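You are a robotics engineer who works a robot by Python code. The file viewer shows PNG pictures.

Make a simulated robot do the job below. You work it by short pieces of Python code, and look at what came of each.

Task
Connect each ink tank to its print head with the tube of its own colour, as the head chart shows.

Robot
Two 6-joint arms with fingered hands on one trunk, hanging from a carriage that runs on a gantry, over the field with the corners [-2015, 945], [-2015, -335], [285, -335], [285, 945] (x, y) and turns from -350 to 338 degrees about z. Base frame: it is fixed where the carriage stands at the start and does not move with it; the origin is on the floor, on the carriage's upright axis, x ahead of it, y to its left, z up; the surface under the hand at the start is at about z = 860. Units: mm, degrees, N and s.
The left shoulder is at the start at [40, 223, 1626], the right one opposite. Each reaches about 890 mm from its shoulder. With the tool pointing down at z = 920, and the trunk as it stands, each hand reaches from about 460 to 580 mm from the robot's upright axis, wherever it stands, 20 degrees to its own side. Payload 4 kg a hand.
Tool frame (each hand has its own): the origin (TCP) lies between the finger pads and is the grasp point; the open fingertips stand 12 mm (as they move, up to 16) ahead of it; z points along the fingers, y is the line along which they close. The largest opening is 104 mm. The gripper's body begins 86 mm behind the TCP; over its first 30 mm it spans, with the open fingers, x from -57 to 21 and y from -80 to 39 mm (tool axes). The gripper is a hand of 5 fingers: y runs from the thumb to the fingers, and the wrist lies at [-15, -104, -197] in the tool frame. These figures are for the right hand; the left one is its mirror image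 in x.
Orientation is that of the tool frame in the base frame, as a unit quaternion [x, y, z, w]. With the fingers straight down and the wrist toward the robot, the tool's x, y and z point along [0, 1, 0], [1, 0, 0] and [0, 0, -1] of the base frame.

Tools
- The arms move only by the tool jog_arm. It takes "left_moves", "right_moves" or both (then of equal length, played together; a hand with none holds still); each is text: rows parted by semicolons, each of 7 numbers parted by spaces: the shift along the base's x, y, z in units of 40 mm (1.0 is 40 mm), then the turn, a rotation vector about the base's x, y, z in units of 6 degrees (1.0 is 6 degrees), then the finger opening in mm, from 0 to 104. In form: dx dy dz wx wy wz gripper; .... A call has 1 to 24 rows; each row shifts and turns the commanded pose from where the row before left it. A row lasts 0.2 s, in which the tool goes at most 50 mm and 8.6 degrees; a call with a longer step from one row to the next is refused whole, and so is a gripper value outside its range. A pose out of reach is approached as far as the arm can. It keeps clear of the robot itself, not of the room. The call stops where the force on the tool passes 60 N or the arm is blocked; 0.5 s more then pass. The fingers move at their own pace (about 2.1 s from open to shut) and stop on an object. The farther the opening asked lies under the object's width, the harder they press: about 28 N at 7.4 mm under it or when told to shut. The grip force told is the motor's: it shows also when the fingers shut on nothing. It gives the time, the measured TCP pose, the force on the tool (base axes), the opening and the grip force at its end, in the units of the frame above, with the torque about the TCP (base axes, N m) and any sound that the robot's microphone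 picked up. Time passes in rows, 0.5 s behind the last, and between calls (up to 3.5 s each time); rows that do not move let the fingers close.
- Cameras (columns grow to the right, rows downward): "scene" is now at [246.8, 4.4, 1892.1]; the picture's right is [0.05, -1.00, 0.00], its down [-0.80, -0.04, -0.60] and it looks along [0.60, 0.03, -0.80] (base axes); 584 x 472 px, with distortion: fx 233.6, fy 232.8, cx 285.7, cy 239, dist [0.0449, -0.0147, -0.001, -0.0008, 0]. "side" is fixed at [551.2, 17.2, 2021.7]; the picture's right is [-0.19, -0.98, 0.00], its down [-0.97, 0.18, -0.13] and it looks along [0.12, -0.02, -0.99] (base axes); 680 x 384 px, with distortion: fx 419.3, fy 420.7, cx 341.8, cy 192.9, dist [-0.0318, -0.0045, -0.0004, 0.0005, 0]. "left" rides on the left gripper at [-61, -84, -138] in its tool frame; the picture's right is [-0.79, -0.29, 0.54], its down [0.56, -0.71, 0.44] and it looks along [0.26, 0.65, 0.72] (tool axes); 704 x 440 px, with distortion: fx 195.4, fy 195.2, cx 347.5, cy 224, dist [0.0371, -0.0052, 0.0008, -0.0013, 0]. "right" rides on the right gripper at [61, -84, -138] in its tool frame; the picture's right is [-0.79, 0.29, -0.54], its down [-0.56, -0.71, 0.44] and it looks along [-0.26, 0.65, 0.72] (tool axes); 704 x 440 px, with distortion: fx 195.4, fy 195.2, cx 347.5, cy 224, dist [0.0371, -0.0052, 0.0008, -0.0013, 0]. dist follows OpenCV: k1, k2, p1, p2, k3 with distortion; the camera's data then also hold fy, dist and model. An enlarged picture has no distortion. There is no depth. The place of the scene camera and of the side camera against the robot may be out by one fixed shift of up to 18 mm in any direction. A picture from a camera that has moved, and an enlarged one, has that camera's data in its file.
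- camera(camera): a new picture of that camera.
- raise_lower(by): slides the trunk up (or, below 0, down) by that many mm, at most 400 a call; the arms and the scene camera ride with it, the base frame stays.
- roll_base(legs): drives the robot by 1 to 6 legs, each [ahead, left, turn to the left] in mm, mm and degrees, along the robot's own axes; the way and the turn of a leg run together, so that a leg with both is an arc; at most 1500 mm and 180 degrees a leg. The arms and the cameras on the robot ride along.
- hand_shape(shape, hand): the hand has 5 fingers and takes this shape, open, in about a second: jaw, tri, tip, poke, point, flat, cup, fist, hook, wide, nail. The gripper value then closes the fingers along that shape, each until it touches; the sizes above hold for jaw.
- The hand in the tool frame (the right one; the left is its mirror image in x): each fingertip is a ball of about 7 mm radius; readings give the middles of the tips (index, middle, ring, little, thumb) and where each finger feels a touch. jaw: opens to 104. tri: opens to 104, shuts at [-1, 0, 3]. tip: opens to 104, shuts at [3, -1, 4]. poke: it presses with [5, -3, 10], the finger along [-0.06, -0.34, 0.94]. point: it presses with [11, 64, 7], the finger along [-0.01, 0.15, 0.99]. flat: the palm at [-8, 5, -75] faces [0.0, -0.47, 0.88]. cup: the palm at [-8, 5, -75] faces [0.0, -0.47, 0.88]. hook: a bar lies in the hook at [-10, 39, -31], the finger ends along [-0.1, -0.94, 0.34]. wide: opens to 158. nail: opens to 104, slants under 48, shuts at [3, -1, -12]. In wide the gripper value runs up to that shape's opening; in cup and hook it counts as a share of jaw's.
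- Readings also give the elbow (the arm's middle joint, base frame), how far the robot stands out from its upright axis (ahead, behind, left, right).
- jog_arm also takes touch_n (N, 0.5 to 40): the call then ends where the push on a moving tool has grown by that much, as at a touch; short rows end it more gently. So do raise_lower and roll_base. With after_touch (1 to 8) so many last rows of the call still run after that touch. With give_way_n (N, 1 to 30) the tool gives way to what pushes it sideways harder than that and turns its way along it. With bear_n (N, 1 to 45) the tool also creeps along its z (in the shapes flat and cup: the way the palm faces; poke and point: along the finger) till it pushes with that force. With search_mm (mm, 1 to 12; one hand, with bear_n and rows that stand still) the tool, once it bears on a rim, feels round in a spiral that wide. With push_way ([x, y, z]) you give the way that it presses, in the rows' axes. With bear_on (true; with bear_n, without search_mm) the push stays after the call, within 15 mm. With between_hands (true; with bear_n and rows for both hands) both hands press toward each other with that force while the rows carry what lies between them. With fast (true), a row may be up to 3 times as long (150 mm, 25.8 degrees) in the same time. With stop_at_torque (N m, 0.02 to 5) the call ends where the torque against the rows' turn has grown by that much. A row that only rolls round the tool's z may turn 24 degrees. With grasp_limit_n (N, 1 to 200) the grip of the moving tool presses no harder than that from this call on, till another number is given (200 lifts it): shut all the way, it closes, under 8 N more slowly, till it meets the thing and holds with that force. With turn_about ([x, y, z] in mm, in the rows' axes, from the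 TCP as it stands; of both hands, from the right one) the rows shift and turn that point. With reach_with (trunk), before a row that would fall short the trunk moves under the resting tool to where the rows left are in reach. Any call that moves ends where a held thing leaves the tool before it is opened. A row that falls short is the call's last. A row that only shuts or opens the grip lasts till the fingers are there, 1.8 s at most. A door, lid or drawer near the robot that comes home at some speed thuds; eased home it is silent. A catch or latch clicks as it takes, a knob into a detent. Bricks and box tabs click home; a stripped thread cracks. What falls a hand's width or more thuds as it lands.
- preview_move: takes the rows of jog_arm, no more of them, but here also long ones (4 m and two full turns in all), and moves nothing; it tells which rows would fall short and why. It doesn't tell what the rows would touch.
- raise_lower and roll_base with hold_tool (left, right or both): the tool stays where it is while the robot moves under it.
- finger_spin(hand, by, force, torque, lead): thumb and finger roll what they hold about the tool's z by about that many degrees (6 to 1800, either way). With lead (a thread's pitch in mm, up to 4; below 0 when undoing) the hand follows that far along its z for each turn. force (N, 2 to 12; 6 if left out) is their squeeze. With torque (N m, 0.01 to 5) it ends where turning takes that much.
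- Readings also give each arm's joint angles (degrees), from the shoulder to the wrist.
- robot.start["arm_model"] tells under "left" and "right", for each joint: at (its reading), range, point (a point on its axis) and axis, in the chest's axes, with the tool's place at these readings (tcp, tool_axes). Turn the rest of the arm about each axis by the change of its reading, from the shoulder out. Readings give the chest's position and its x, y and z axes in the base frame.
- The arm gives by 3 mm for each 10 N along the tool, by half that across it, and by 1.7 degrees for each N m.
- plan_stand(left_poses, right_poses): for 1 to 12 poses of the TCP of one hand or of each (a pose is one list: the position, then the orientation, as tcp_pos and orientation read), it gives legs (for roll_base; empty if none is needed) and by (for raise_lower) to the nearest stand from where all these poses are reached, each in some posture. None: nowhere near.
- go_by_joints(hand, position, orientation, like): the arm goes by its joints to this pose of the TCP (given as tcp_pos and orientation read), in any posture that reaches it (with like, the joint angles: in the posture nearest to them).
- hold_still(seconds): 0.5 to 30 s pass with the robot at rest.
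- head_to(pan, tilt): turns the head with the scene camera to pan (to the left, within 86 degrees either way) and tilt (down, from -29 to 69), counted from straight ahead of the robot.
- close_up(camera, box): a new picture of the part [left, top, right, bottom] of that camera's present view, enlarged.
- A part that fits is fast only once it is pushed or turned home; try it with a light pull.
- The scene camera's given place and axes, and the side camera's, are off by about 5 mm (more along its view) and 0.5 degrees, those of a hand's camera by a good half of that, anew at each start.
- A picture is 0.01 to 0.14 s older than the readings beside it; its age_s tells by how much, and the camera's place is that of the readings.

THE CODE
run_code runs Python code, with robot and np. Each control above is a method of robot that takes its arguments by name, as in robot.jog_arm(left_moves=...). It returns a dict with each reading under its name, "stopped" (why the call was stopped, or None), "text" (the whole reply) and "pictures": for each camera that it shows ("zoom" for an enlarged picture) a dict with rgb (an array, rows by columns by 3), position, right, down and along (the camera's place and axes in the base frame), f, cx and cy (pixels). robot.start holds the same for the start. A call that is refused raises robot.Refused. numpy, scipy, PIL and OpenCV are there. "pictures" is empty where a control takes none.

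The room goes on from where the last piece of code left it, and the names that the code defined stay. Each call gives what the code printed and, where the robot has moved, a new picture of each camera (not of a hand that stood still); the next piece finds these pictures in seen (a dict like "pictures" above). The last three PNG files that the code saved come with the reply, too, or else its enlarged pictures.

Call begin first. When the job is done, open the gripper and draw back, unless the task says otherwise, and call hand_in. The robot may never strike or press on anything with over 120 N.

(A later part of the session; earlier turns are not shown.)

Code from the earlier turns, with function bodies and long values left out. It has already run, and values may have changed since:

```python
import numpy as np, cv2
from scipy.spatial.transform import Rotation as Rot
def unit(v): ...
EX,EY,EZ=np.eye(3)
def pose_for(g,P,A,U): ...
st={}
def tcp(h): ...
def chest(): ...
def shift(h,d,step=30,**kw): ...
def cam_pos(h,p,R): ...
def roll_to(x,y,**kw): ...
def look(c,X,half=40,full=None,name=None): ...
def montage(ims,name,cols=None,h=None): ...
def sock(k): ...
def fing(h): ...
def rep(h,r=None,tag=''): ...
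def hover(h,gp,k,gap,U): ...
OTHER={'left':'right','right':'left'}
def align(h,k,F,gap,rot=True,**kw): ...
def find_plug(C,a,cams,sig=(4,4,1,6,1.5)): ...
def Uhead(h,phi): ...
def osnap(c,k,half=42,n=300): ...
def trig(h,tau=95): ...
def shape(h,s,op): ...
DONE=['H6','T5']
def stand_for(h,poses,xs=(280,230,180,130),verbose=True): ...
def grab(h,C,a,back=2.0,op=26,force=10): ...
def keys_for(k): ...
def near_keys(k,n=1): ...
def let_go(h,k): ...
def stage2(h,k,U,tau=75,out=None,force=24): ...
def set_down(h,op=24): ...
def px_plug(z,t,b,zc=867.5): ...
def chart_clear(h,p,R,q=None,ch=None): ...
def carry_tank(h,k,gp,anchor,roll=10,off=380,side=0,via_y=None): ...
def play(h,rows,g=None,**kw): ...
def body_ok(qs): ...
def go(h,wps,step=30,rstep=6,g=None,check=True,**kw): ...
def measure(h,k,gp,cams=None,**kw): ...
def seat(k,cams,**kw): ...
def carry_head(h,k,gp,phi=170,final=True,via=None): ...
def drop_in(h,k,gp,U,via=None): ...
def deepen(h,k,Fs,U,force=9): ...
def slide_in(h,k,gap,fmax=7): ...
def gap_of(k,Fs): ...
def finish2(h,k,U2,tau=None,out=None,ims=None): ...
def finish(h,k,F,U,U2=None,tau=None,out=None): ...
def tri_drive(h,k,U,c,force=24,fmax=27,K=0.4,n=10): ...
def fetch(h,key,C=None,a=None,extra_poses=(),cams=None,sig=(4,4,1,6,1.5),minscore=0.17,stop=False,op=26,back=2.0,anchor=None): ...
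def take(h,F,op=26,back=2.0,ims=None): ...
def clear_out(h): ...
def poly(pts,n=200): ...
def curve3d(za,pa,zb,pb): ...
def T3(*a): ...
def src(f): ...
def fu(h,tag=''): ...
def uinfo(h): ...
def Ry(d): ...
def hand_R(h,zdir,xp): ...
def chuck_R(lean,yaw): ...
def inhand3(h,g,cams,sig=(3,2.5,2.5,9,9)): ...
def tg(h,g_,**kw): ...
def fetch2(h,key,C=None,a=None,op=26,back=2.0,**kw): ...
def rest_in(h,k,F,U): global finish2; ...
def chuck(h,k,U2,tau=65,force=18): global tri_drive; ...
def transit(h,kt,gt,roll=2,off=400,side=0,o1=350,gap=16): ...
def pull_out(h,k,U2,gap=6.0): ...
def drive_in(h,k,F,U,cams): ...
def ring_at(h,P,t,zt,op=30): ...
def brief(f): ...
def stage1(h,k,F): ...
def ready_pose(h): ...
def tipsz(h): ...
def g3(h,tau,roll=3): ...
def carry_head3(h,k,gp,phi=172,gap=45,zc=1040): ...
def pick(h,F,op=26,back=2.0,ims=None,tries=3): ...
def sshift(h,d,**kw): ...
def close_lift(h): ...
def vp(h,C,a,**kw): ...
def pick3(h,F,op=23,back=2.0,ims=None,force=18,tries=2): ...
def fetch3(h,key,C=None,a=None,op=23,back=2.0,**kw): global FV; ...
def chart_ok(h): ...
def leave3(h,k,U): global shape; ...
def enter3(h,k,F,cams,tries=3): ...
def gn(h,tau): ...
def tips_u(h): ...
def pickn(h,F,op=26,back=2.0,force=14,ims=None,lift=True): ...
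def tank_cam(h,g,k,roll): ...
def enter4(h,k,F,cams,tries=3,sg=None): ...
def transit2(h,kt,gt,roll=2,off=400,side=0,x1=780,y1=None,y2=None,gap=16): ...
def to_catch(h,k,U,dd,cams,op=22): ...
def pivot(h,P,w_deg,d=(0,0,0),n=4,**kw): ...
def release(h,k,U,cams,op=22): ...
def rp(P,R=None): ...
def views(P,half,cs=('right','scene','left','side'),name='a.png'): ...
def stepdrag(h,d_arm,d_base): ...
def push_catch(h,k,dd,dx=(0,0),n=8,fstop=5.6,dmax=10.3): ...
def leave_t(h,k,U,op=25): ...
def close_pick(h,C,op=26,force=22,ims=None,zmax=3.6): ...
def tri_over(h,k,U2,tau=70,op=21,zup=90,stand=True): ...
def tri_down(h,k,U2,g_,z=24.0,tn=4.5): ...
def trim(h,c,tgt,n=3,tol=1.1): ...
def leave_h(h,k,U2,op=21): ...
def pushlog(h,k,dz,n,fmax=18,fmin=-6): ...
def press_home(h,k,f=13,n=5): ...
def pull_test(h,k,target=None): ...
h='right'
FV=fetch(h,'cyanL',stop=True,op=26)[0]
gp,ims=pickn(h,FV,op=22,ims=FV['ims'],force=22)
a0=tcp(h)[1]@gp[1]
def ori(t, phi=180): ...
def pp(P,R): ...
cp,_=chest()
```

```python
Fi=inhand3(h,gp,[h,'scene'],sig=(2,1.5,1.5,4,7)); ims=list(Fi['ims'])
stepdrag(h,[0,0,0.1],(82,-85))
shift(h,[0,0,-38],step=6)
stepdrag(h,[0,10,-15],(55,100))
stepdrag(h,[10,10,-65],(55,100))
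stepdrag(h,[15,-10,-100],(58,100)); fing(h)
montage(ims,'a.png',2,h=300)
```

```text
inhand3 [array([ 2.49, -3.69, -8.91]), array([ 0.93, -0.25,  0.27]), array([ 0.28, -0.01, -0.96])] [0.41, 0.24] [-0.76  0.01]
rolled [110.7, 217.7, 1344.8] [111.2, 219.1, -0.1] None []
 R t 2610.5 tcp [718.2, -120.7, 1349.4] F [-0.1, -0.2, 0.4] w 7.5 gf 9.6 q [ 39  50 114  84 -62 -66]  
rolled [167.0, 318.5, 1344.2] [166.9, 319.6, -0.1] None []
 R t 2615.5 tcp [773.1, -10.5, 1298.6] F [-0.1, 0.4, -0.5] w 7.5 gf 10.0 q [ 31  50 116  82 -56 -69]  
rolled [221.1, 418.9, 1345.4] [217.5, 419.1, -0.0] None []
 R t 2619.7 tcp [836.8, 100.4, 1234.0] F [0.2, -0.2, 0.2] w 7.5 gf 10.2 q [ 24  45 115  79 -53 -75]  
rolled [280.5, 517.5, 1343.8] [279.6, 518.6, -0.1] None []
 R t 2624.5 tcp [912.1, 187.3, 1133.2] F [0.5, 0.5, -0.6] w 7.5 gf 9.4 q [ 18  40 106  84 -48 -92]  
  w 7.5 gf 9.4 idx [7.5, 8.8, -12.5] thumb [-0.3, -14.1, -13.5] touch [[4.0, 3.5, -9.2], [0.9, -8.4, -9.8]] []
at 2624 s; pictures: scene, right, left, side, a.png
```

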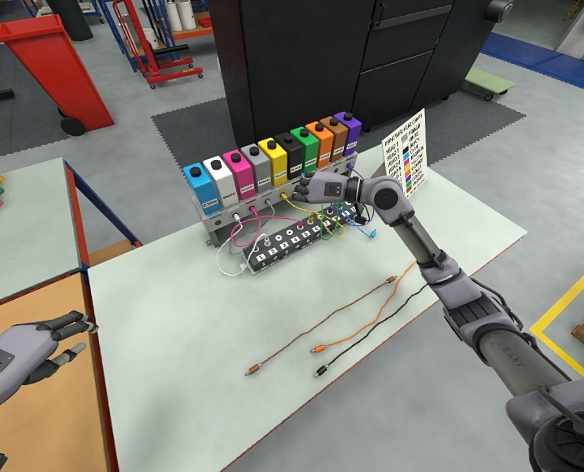

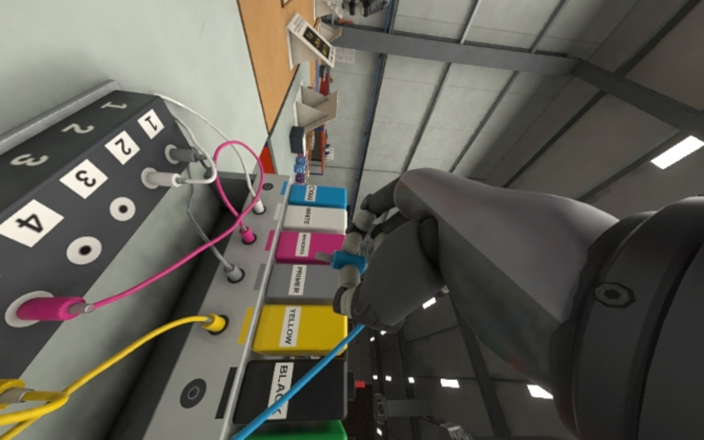

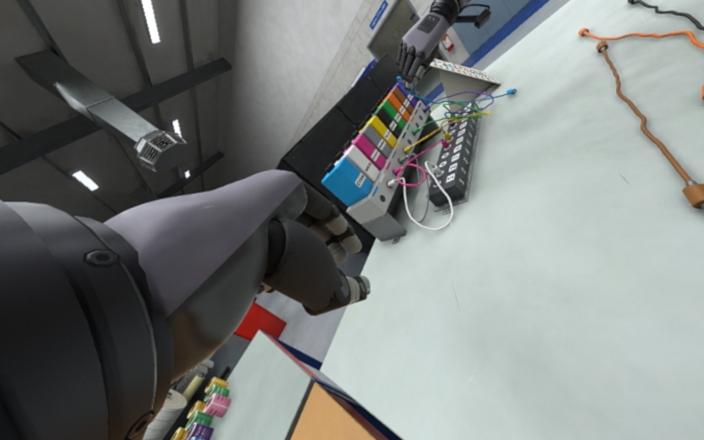

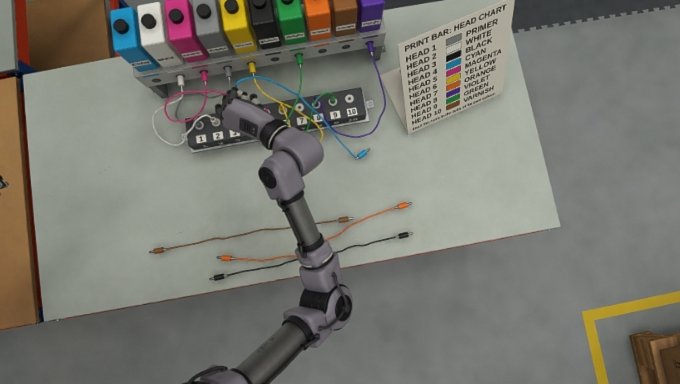

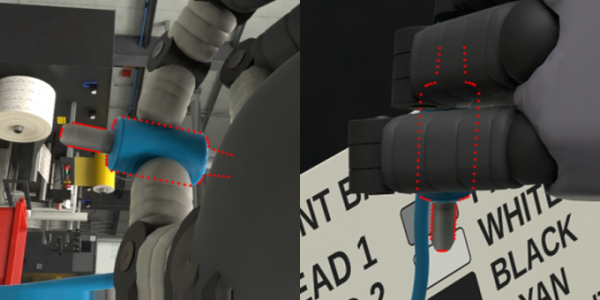

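```python
gp=Fi['g']; k='H4'; U=Uhead(h,160); cams=[h,OTHER[h]]
print(stand_for(h,[hover(h,gp,k,-10,U),pose_for(trig(h,65),sock(k)+[0,0,25],-EZ,Uhead(h,160))],xs=(280,)),cam_pos(h,*hover(h,gp,k,-10,U)))
r=go(h,[hover(h,gp,k,100,U),hover(h,gp,k,55,U)],step=10,rstep=4,touch_n=3); rep(h)
r=go(h,[hover(h,gp,k,24,U)],step=4,touch_n=2.5); rep(h,tag='hover'); fing(h)
F=measure(h,k,gp,cams=cams,sig=(2,1.5,1.5,2.5,8))
zz=views([920,190,940],110,cs=('left','scene'),name='b.png'); montage(F['ims'],'a.png',3,h=360)
```

```text
stand 1.6 280 634 [[16, 31, 70, 114, -29, -154], [38, 26, 62, 56, -76, -91]]
(280, 633.6891419752734) [776.51 185.16 892.65]
 R t 2630.5 tcp [941.0, 203.8, 998.4] F [0.0, 0.8, -0.1] w 7.5 gf 9.8 q [  10   15   96   58  -26 -109]  
hover R t 2632.5 tcp [944.2, 203.5, 965.2] F [-0.8, -0.4, -0.2] w 7.5 gf 10.2 q [  10   15   91   67  -24 -120]  
  w 7.5 gf 10.2 idx [7.5, 8.8, -12.5] thumb [-0.5, -12.9, -12.9] touch [[4.0, 3.5, -8.1], [0.3, -8.8, -10.4]] []
[('right', [0.1, -0.3, 0.4], ['H4', 'H3']), ('left', [0.7, 0.1, 0.5], ['H4', 'H3'])]
meas lat [0.98 0.15 0.  ] gap 22.8 axis [-0.05 -0.05 -1.  ] ang 4.1 score [0.37, 0.18] | inhand [ 1.92  0.49 -4.5 ] [ 5.21 15.97]
at 2632 s; pictures: scene, right, side, b.png, a.png
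```

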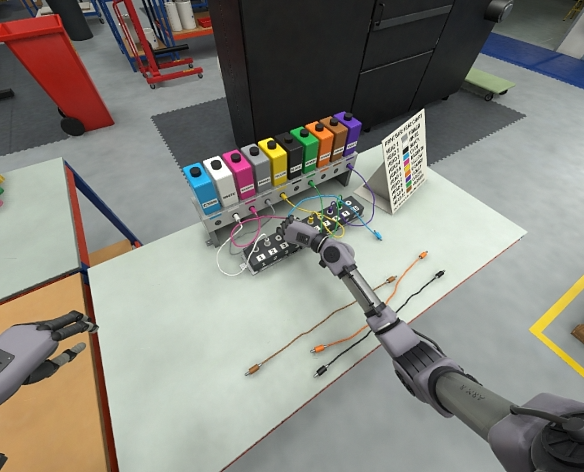

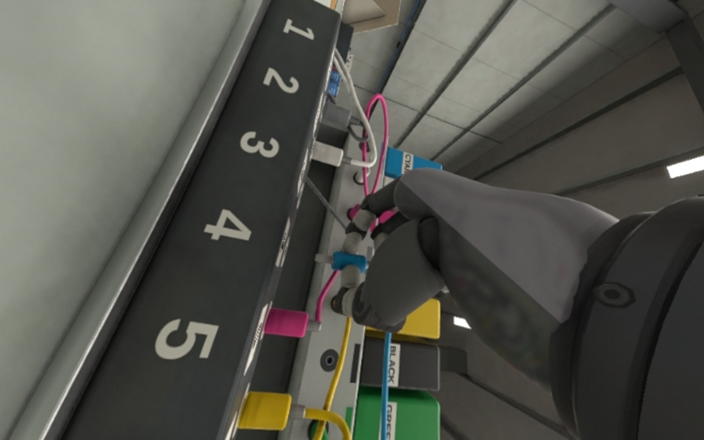

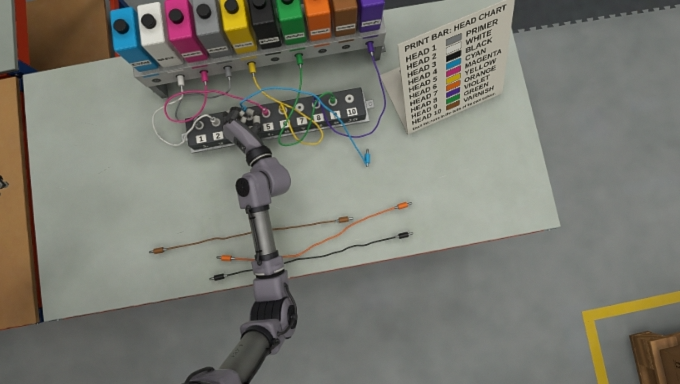

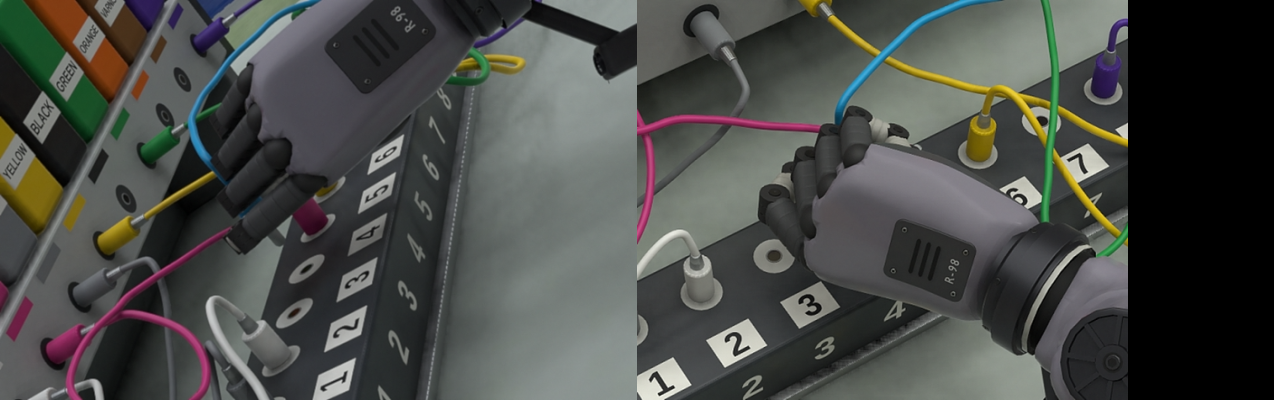

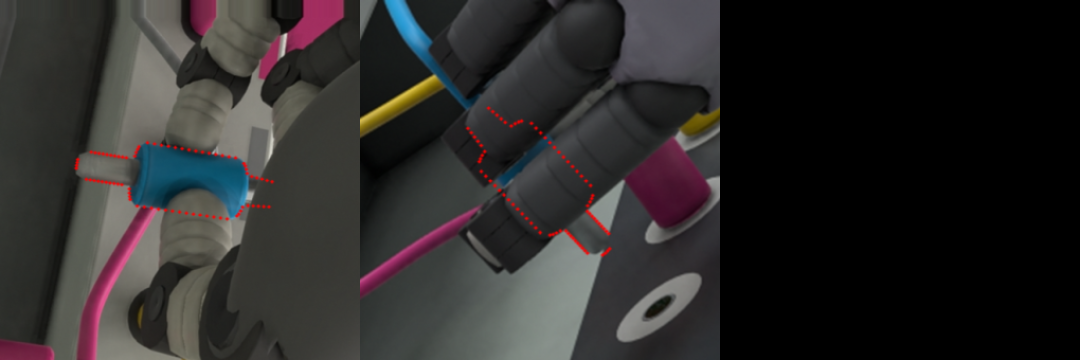

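```python
F,dd=enter4(h,k,F,cams,sg=(1.5,1.0,1.0,1.5,3)); print(dd); fing(h); print(cam_pos(h,*tcp(h)))
```

```text
[('right', [0.0, 0.0, 0.0], []), ('left', [0.7, 0.1, 0.5], ['H4', 'H3'])]
meas lat [1.21 0.19 0.  ] gap 8.9 axis [ 0.02  0.   -1.  ] ang 1.1 score [0.33, 0.12] | inhand [ 2.03  1.15 -5.23] [ 4.52 15.  ]
[('right', [0.0, 0.0, 0.0], []), ('left', [0.7, 0.1, 0.5], ['H4', 'H3'])]
meas lat [-1.1   0.98  0.  ] gap 5.9 axis [-0.    0.01 -1.  ] ang 0.5 score [0.33, 0.08] | inhand [ 0.57  0.43 -6.02] [ 4.38 15.12]
[('right', [0.0, 0.0, 0.0], []), ('left', [0.6, 0.0, 0.6], ['H4', 'H3'])]
meas lat [ 1.09 -0.98  0.  ] gap 3.1 axis [ 0.  0. -1.] ang 0.3 score [0.27, 0.1] | inhand [ 1.1   1.74 -5.81] [ 4.75 15.19]
[('right', [0.0, 0.0, 0.0], []), ('left', [0.7, 0.1, 0.4], ['H4', 'H3'])]
meas lat [0.17 0.59 0.  ] gap 2.3 axis [-0.01  0.03 -1.  ] ang 1.6 score [0.33, 0.11] | inhand [ 2.52  0.86 -6.02] [ 3.16 15.8 ]
entry 3.0 R t 2637.7 tcp [942.7, 201.4, 940.2] F [0.1, -1.2, 0.5] w 7.2 gf 10.0 q [  10   17   86   87  -22 -136]  
[('right', [0.0, 0.0, 0.0], []), ('left', [0.7, 0.1, 0.6], ['H4', 'H3'])]
meas lat [0.44 0.06 0.  ] gap -1.7 axis [-0. -0. -1.] ang 0.1 score [0.23, 0.09] | inhand [ 0.77  0.17 -4.37] [ 4.64 15.16]
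2.3547423514122556
  w 7.2 gf 10.0 idx [7.5, 8.8, -12.5] thumb [-1.9, -13.5, -12.8] touch [[3.1, 4.3, -8.2], [1.9, -8.9, -7.3]] []
[777.09 185.34 893.97]
at 2638 s; pictures: scene, right, side, a.png
```

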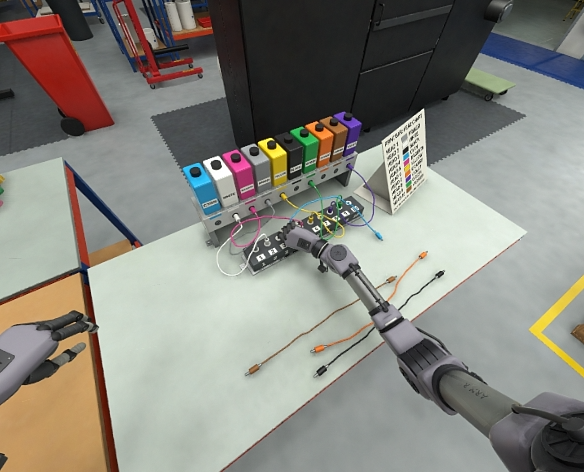

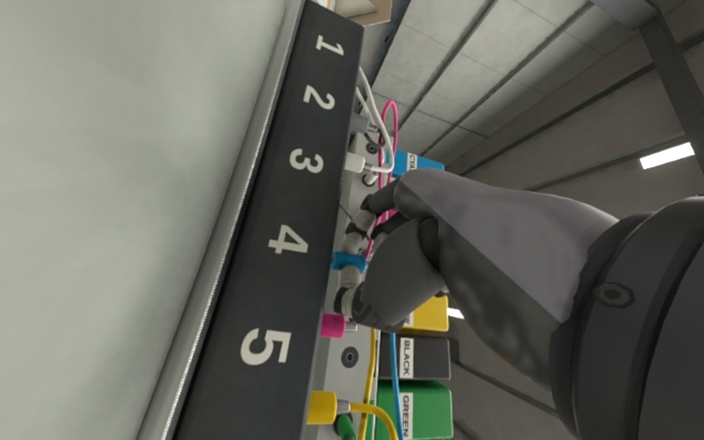

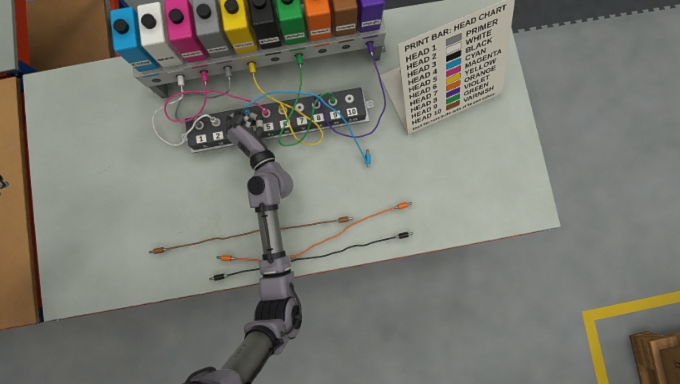

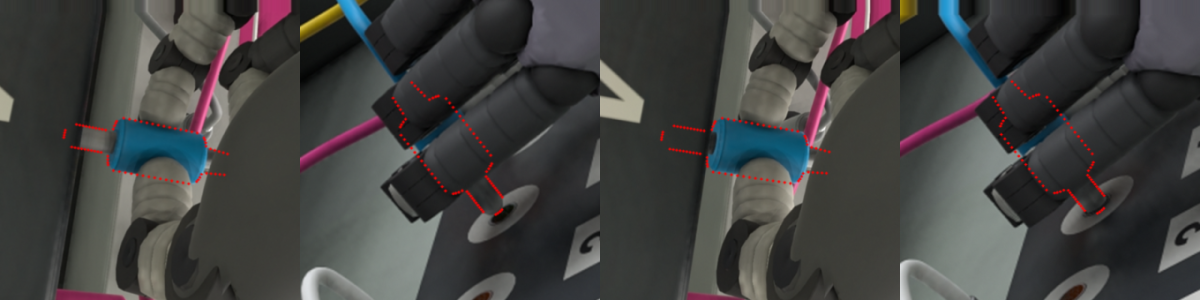

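```python
p0=tcp(h)[0]; shift(h,[0,0,-1.8],step=0.6); dd+= (p0-tcp(h)[0])[2]; rep(h)
tg(h,0,grasp_limit_n=14)
d=push_catch(h,k,dd,n=8); fing(h)
montage([osnap(h,k),osnap('left',k)],'a.png',2,h=400)
```

```text
R t 2638.8 tcp [942.3, 202.2, 937.6] F [-0.7, -0.8, 2.9] w 7.2 gf 16.0 q [  10   17   85   88  -22 -137]  
  d 4.9 [942.  202.  937.6] [0.6, -1.0, 2.9] [ 2. 22.  0.] 13.8 7.2
  d 5.5 [941.9 202.  937. ] [0.5, -1.4, 3.0] [12. 18.  0.] 14.2 7.2
  d 7.4 [943.4 201.4 935.1] [-0.2, -0.3, 3.1] [ 11. -15.   0.] 14.3 7.2
  d 7.6 [943.2 201.4 934.9] [-0.2, -0.2, 4.3] [-14.  34.   0.] 13.7 7.2
  d 7.6 [942.1 201.5 934.9] [-0.6, -1.1, 4.9] [-23. -26.   0.] 14.2 7.2
  d 8.6 [942.3 201.8 933.9] [-1.0, -0.4, 6.2] [-21. -17.   0.] 14.2 7.2
  w 7.2 gf 14.2 idx [7.5, 8.8, -12.5] thumb [-1.3, -13.3, -12.5] touch [[4.3, 4.8, -7.8], [1.9, -8.5, -7.5]] []
at 2644 s; pictures: scene, right, side, a.png
```

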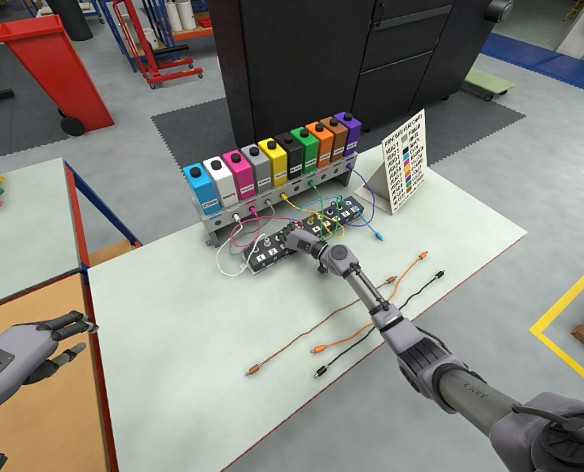

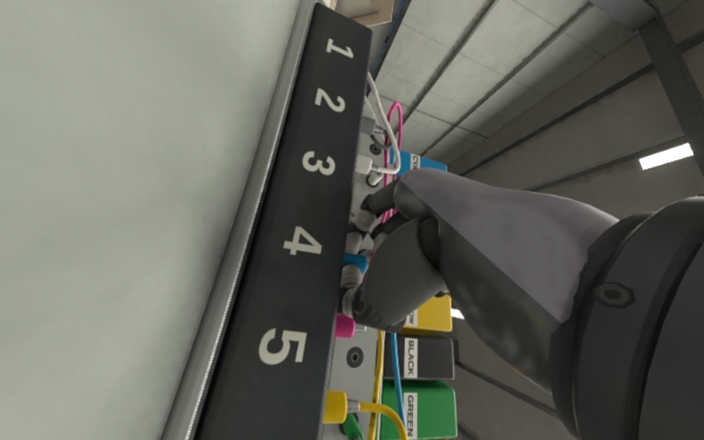

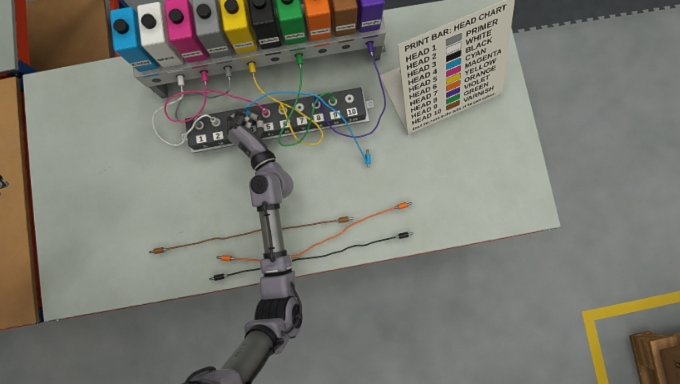

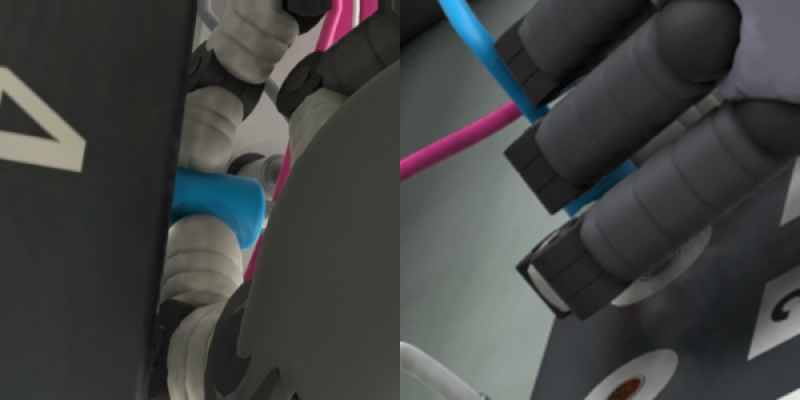

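```python
Fs=release(h,k,U,cams,op=21)
gap0=gap_of(Fs,k) if False else None
U2=Uhead(h,160)
z1=look('side',[930,100,930],200,name='b.png')
```

```text
open R t 2646.5 tcp [941.5, 203.2, 932.8] F [0.2, 0.4, 0.5] w 21.6 gf 0.0 q [  11   17   84   90  -22 -140]  
 R t 2648.0 tcp [935.3, 203.5, 945.0] F [0.4, -0.1, -0.7] w 21.6 gf 0.1 q [   9   17   88   83  -21 -132]  
 R t 2649.4 tcp [919.3, 209.7, 956.7] F [-0.4, -0.8, 0.0] w 21.6 gf 0.0 q [   6   16   94   75  -21 -125]  
H4 shoulder gap 5.9 lat [ 0.08 -0.77  0.  ] axis [-0.02  0.02 -1.  ] [0.4, 0.22]
at 2649 s; pictures: scene, right, side, a.png, b.png
```

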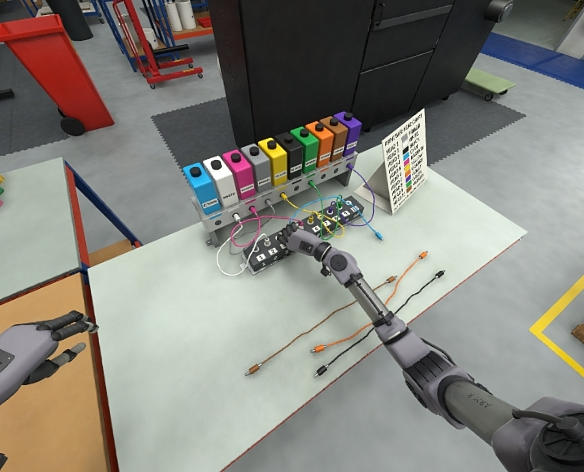

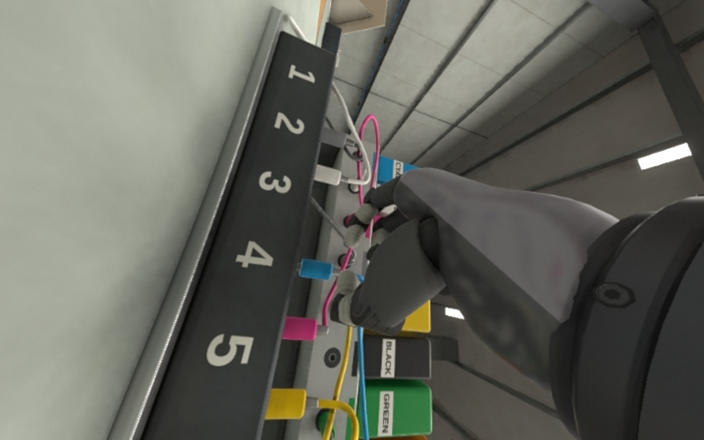

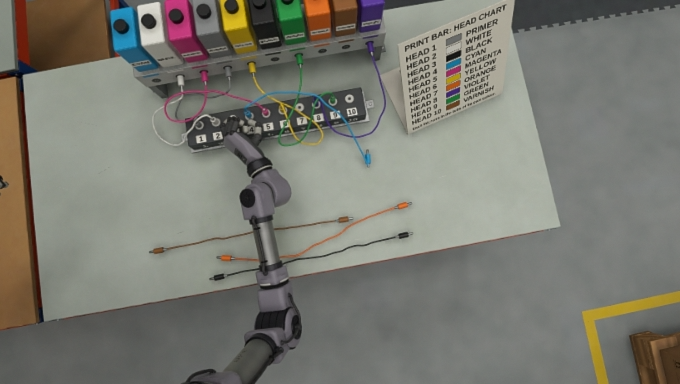

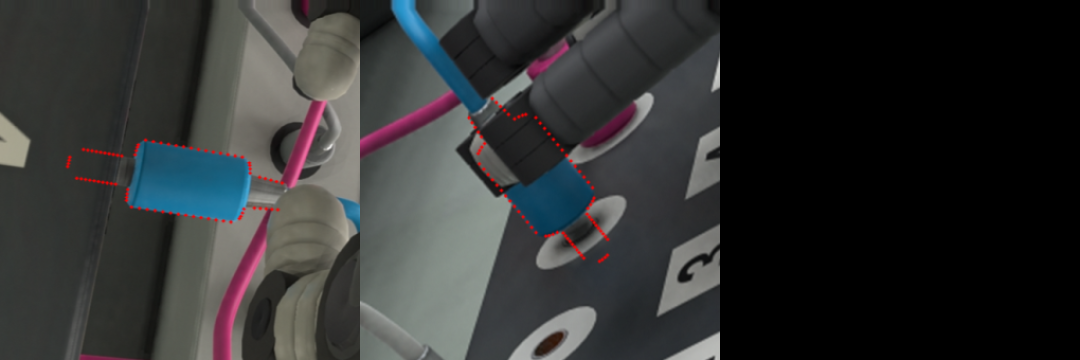

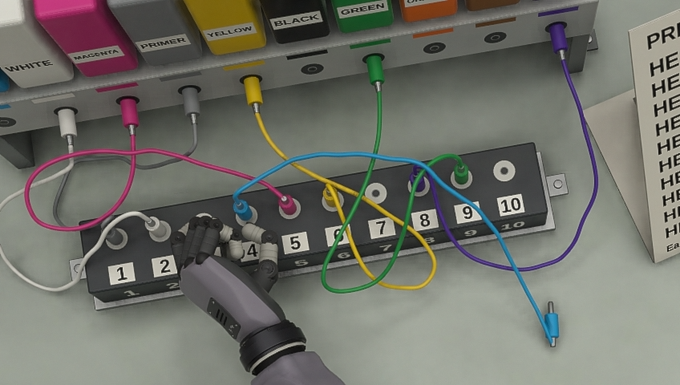

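```python
def take_out(h,k,U2,tau=65,gap=5.8,force=22,op=22,stand=True):
    g_=tri_over(h,k,U2,tau=tau,op=op,stand=stand)
    e=tri_down(h,k,U2,g_,z=24.0); assert e is not None
    e=trim(h,g_[0],sock(k)+[0,0,23.5]); assert np.linalg.norm(e)<2.8
    tg(h,0,grasp_limit_n=6); tg(h,0,grasp_limit_n=force); fing(h); rep(h,tag='chucked')
    ims=[osnap(h,k),osnap(OTHER[h],k)]
    if sum(t is not None for t in st[h+'_touch'])<3:
        montage(ims,'a.png',2,h=400); raise RuntimeError('grip incomplete')
    gt=pull_out(h,k,U2,gap=gap)
    r=shift(h,[0,0,22],step=4,touch_n=4); rep(h); fing(h)
    Fi=inhand3(h,gt,[h,OTHER[h]],sig=(2,2,2,6,6))
    montage(ims+Fi['ims'],'a.png',4,h=300); return Fi['g']
print(st[h+'_touch'])
gt=take_out(h,k,U2)
```

```text
[[4.0, 5.2, -9.1], None, None, None, [2.1, -9.4, -7.9]]
stand 0.0 280 518 [[32, 14, 77, 43, -77, -80], [35, 16, 84, 43, -85, -74]]
over R t 2658.3 tcp [928.9, 205.1, 1007.8] F [-0.2, 0.2, 0.5] w 22.2 gf 0.1 q [ 34  16  86  43 -85 -73]  
  w 22.2 gf 0.1 idx [6.5, 18.5, 3.5] thumb [-0.2, -18.3, 2.7] touch None 
48 R t 2660.5 tcp [929.8, 204.4, 965.9] F [0.2, -0.4, 0.4] w 22.2 gf 0.0 q [ 33  15  81  43 -80 -77]  
at grip R t 2664.5 tcp [930.7, 205.8, 941.6] F [-0.6, -0.7, 1.6] w 22.4 gf 0.1 q [ 32  14  78  42 -77 -80]  
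  e [0.06 2.04 0.36] None
  trim [-0.8 -0.2 -0. ] [0.9, 0.0, 0.9]
  w 7.1 gf 22.1 idx [6.5, 11.8, 3.9] thumb [0.8, -9.5, 2.3] touch [[4.7, 7.6, 5.8], [-1.1, -6.9, 2.6]] [[-6.5, 6.8, 2.4]]
chucked R t 2668.0 tcp [929.5, 204.0, 940.5] F [-0.1, -0.2, -0.8] w 7.1 gf 22.1 q [ 32  14  78  42 -77 -80]  
out R t 2670.5 tcp [929.0, 202.0, 961.8] F [-1.3, -0.4, 0.0] w 6.7 gf 22.2 q [ 32  15  80  43 -80 -78]  
  w 6.7 gf 22.2 idx [5.8, 11.5, 4.2] thumb [0.8, -9.5, 2.3] touch [[5.7, 7.1, 3.7], [-0.9, -5.9, 3.1]] [[-7.0, 5.9, 1.5]]
 R t 2672.2 tcp [929.8, 203.4, 984.8] F [-0.3, 0.9, 0.1] w 6.7 gf 22.5 q [ 34  15  83  42 -82 -76]  
  w 6.7 gf 22.5 idx [5.8, 11.5, 4.2] thumb [0.8, -9.5, 2.3] touch [[4.8, 8.6, 3.3], [-0.8, -6.6, 3.4]] [[-6.4, 6.3, 1.9]]
inhand3 [array([1.07, 1.75, 8.13]), array([ 0.34, -0.02,  0.94]), array([ 0.94, -0.  , -0.34])] [0.32, 0.34] [ 0.91 -0.34]
at 2672 s; pictures: scene, right, side, a.png
```

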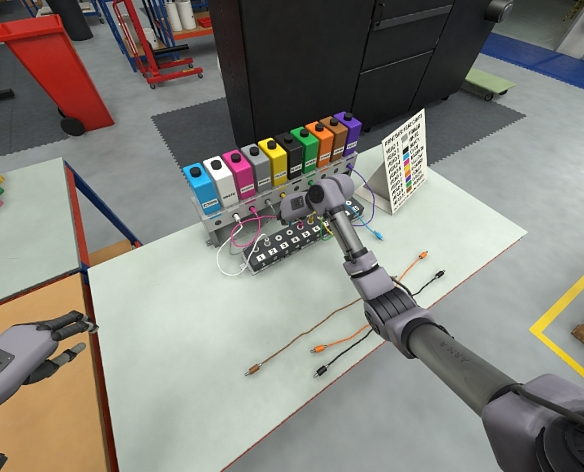

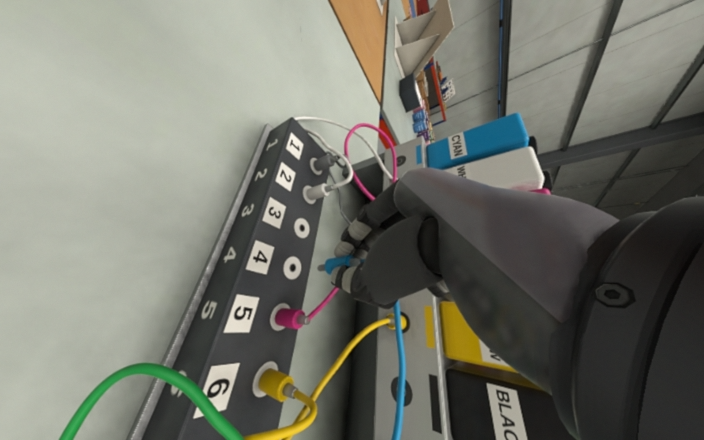

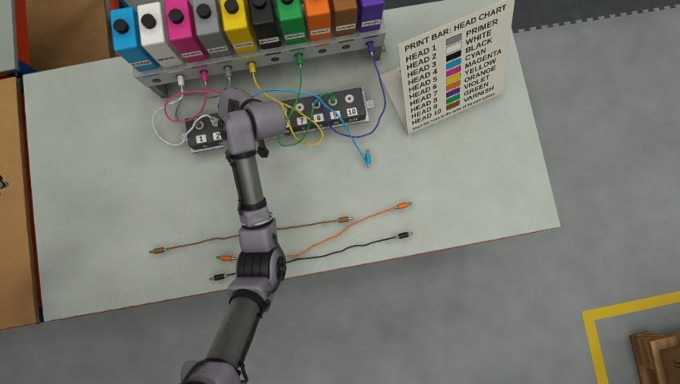

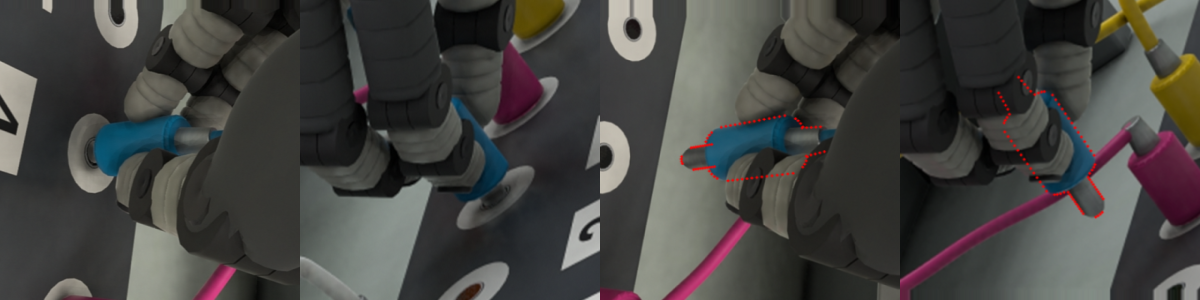

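```python
kt='T1'
U=transit2(h,kt,gt,roll=20,off=400,x1=745,y1=325,y2=640)
cams=[h,OTHER[h],'side']
F=measure(h,kt,gt,cams=cams); montage(F['ims'],'a.png',3,h=360)
z1=look('left',sock('T1')+[-70,0,-20],100,name='b.png')
```

```text
rolled [280.6, 830.1, 1344.1] [283.1, 830.0, -0.4] None []
  w 6.7 gf 22.2 idx [5.8, 11.5, 4.2] thumb [0.8, -9.5, 2.3] touch [[4.4, 6.7, 3.9], [-0.5, -6.7, 3.1]] [[-7.2, 5.8, 2.1]]
rolled [279.3, 815.0, 1344.0] [278.1, 816.4, -0.1] None []
held R t 2681.4 tcp [739.9, 632.0, 1057.8] F [0.7, -0.1, -0.2] w 6.7 gf 22.1 q [  13  -11  132    3 -107    7]  
hover R t 2689.4 tcp [991.1, 416.5, 992.0] F [0.6, -0.7, 0.1] w 5.1 gf 21.9 q [ 26   5  67 -37 -43 144]  
  w 5.1 gf 21.9 idx [5.8, 11.5, 4.2] thumb [0.8, -9.5, 2.3] touch [[4.8, 7.4, 3.9], [-0.8, -5.6, 3.2]] [[-6.9, 6.0, 3.3]]
[('right', [-1.7, 0.7, -1.9], ['T1', 'T6', 'T8']), ('left', [2.3, 0.8, -0.4], ['T1', 'T6']), ('side', [0.0, -0.0, -0.2], ['T1', 'T6', 'T8'])]
meas lat [ 0.    2.35 -1.49] gap 17.4 axis [ 1.    0.05 -0.04] ang 3.7 score [0.33, 0.37, 0.33] | inhand [ 11.33  -4.58 -20.86] [ -2.81 -42.97]
at 2690 s; pictures: scene, right, left, side, a.png, b.png
```

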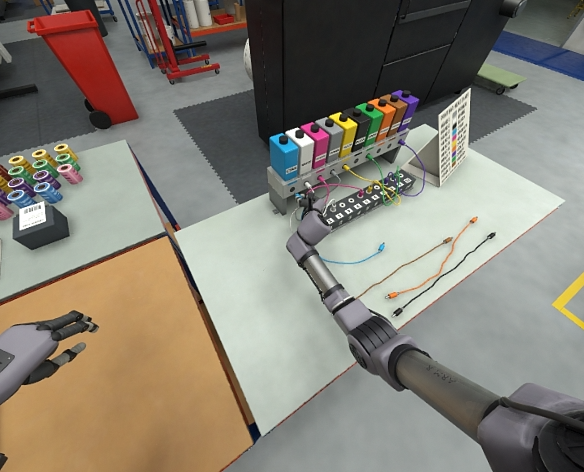

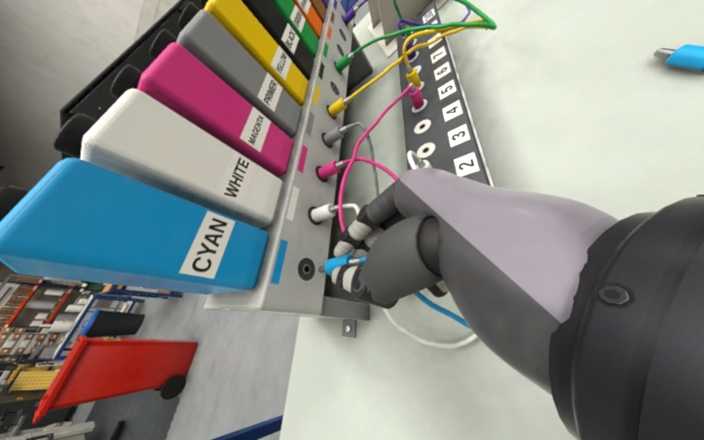

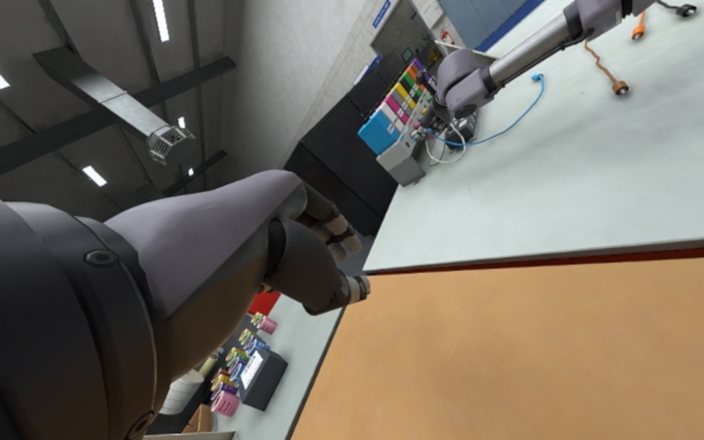

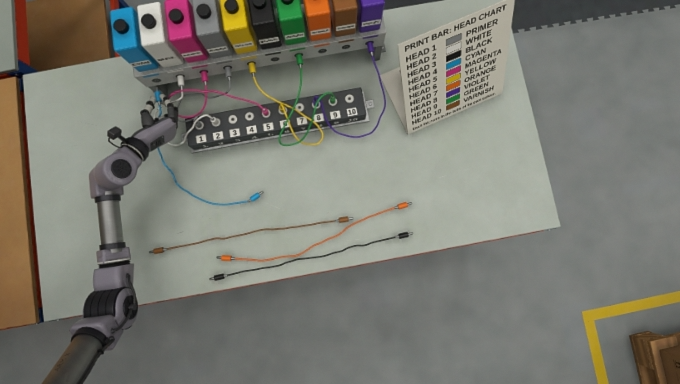

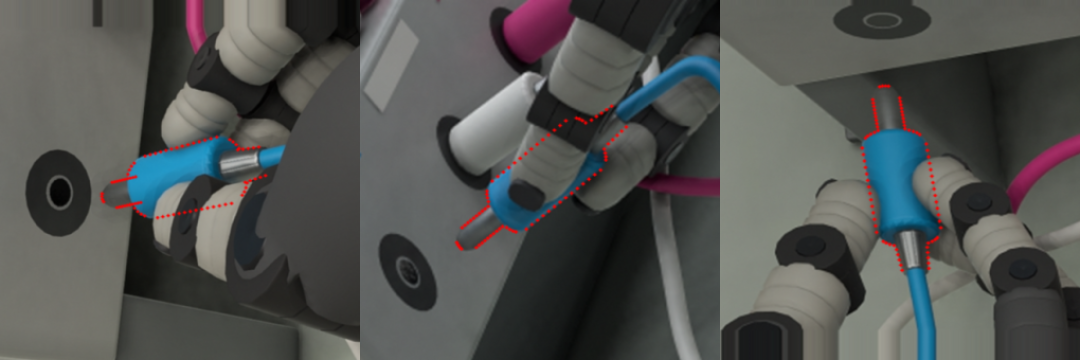

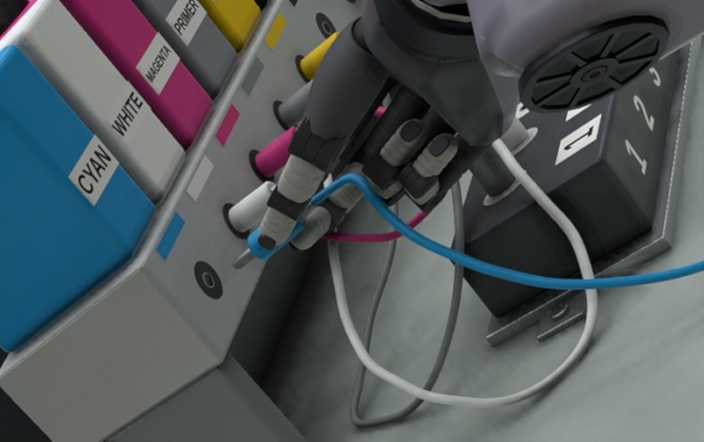

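```python
align(h,kt,F,12); F=measure(h,kt,F['g'],cams=cams,sig=(2,2,2,4,5))
ok,F=drive_in(h,kt,F,U,cams)
print(DONE); rep(h); fing(h)
if ok:
    s_=leave_t(h,kt,U)
    if not s_: clear_out(h)
z1=look('side',[860,300,900],260,name='b.png')
```

```text
[('right', [-0.3, -0.3, -0.7], ['T1', 'T6', 'T8']), ('left', [2.4, 0.8, -0.5], ['T1', 'T6']), ('side', [0.1, -0.0, -0.2], ['T1', 'T6', 'T8'])]
meas lat [ 0.    1.18 -0.09] gap 10.4 axis [ 1.    0.01 -0.  ] ang 0.5 score [0.31, 0.36, 0.36] | inhand [  8.26  -2.64 -21.15] [ -2.82 -43.25]
[('right', [-1.0, 0.4, -1.4], ['T1', 'T6', 'T8']), ('left', [2.3, 0.8, -0.2], ['T1', 'T6']), ('side', [0.0, -0.0, -0.2], ['T1', 'T6', 'T8'])]
meas lat [ 0.   -0.28  0.46] gap 5.1 axis [ 1. -0. -0.] ang 0.1 score [0.33, 0.31, 0.37] | inhand [  9.42  -4.75 -20.72] [ -2.77 -43.19]
[('right', [-0.8, 0.5, -1.8], ['T1', 'T6', 'T8']), ('left', [2.4, 0.8, -0.4], ['T1', 'T6']), ('side', [0.0, -0.0, -0.2], ['T1', 'T6', 'T8'])]
meas lat [ 0.   -0.39 -0.71] gap 2.7 axis [ 1. -0. -0.] ang 0.2 score [0.34, 0.32, 0.35] | inhand [ 10.38  -3.59 -19.76] [ -2.8  -43.35]
[('right', [-0.6, -0.0, -1.6], ['T1', 'T6', 'T8']), ('left', [2.3, 0.8, -0.4], ['T1', 'T6']), ('side', [0.1, -0.0, -0.2], ['T1', 'T6', 'T8'])]
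meas lat [ 0.   -0.23  0.38] gap 3.1 axis [ 1.  0. -0.] ang 0.1 score [0.36, 0.29, 0.35] | inhand [  9.56  -2.66 -20.46] [ -2.74 -43.29]
slide R t 2694.8 tcp [1015.6, 415.1, 993.1] F [0.6, 0.0, -0.3] w 5.2 gf 22.0 q [ 31   4  57 -46 -40 155] touch row 10 
depth 6.5 M [ 0. 12. 39.]
  push fa 12.1 fu 1.8 ft -1.9 | back 15.2 u 2.2 t 0.4 | Mu -30 Mt 11 | th [-1.2, -9.5, 3.6] touch xx--x gf 24  
  push fa 10.7 fu 3.1 ft -1.5 | back 11.7 u 0.9 t -0.3 | Mu -55 Mt -16 | th [-1.8, -10.4, 3.8] touch xx--x gf 24 ['heard: snap'] 
snap True
  home f 13.5 [];  eased 6.3
['H6', 'T5', 'H8', 'T10', 'H9', 'T7', 'T4', 'H1', 'T2', 'H2', 'T3', 'H5', 'T1']
 R t 2702.4 tcp [1023.2, 414.6, 992.9] F [-6.3, -0.6, 1.3] w 3.0 gf 24.7 q [ 33   4  53 -48 -38 158]  
  w 3.0 gf 24.7 idx [5.6, 11.0, 3.3] thumb [-1.8, -10.4, 3.8] touch [[3.5, 6.9, 5.2], [-1.7, -5.9, 3.5]] [[-6.9, 6.2, 1.7]]
open R t 2704.9 tcp [1021.8, 415.8, 993.5] F [-1.5, 1.0, -0.5] w 25.2 gf 0.1 q [ 33   4  54 -48 -38 157]  
 R t 2706.2 tcp [1016.7, 413.0, 998.5] F [0.8, -0.2, -0.2] w 25.5 gf 0.0 q [ 31   4  57 -46 -40 155]  
 R t 2708.1 tcp [1010.9, 404.8, 1016.9] F [-0.2, -0.9, 0.3] w 25.5 gf 0.0 q [ 30   5  62 -42 -43 150]  
 R t 2709.6 tcp [999.7, 405.4, 1043.0] F [0.0, 0.1, 0.6] w 25.5 gf 0.1 q [ 29   5  70 -38 -48 144]  
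 R t 2711.6 tcp [978.0, 405.5, 1077.0] F [0.5, 0.0, -0.5] w 25.5 gf 0.0 q [ 27   6  80 -33 -55 138]  
T1 shoulder gap -0.3 lat [ 0.   -0.36  0.22] axis [ 1.  0. -0.] [0.05, 0.34, 0.25]
obs R t 2716.1 tcp [787.1, 579.7, 1084.1] F [-0.2, -0.7, -0.2] w 25.5 gf 0.0 q [ 13  23 126  43 -89  50]
at 2716 s; pictures: scene, right, side, a.png, b.png
```

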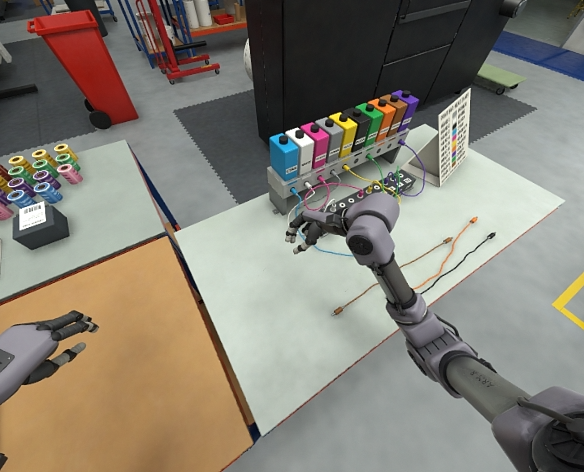

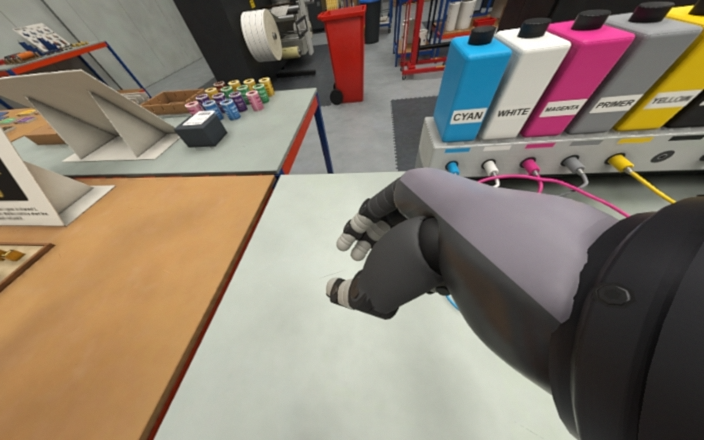

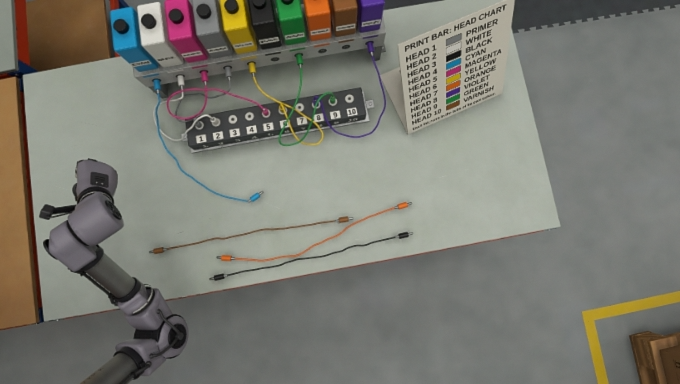

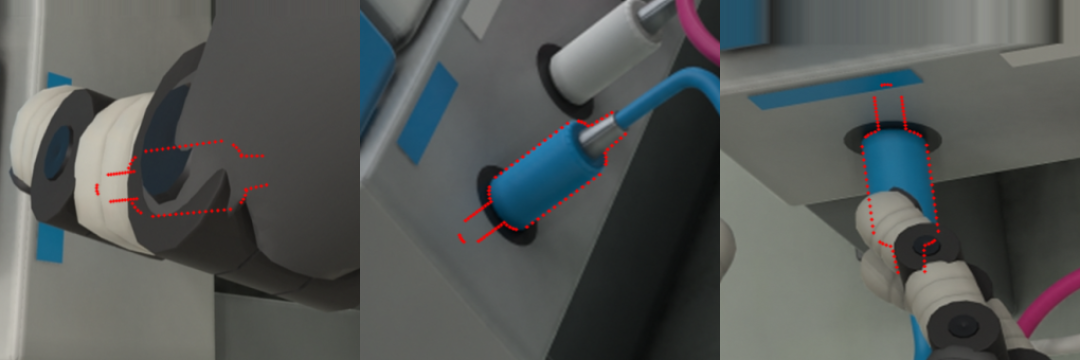

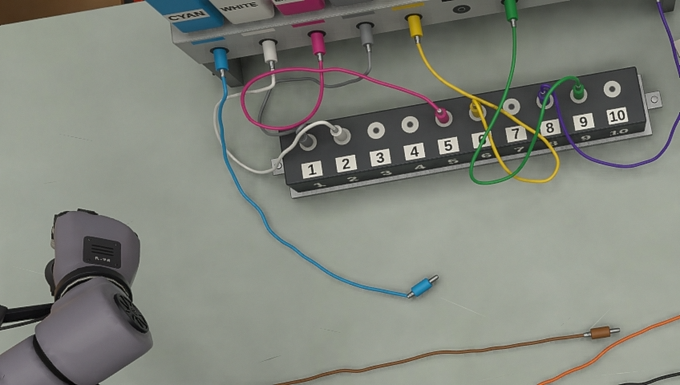

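```python
z=robot.camera(camera='side')['pictures']['side']
C,a=px_plug(z,(217,257),(235,260)); print(C,a)
shape(h,'nail',22)
FV=None
FV=fetch(h,'orangeL',C=C,a=a,stop=True,op=22)[0]
print(FV['C'],FV['a'],FV['score']); rep(h)
zz=look(h,FV['C'],80,name='b.png'); montage(FV['ims'],'a.png',3,h=300)
Fb=find_plug([524,361,867.5],EY,[h,'scene']); a=unit(FV['a']*[1,1,0]); lat=np.cross(a,EZ)
print('black',(Fb['C']-FV['C'])@a,(Fb['C']-FV['C'])@lat)
```

```text
[577.5 332.1 867.5] [0.34 0.94 0.  ]
stand 5.6 130 593 [[-12, 4, 112, 6, -58, 44], [-15, 21, 126, 15, -67, 57], [-10, 31, 137, 21, -80, 66]]
rolled [132.6, 598.5, 1343.6] [134.1, 597.6, 0.1] None []
plug [570.1  334.17 867.2 ] dir 76.2 pitch -0.1 score [0.61, 0.58] off [ 0.56 -0.43]
STOPPED after view
[570.1  334.17 867.2 ] [ 0.24  0.97 -0.  ] [0.61, 0.58]
 R t 2725.3 tcp [561.3, 286.7, 937.2] F [-0.4, -0.6, -0.2] w 21.9 gf 0.0 q [-16  24 126  16 -66  58]  
plug [523.72 361.47 866.55] dir 92.4 pitch 0.7 score [0.43, 0.42] off [ 0.75 -0.52]
black 15.40738827200282 -51.57039385889448
at 2725 s; pictures: scene, right, left, side, b.png, a.png
```

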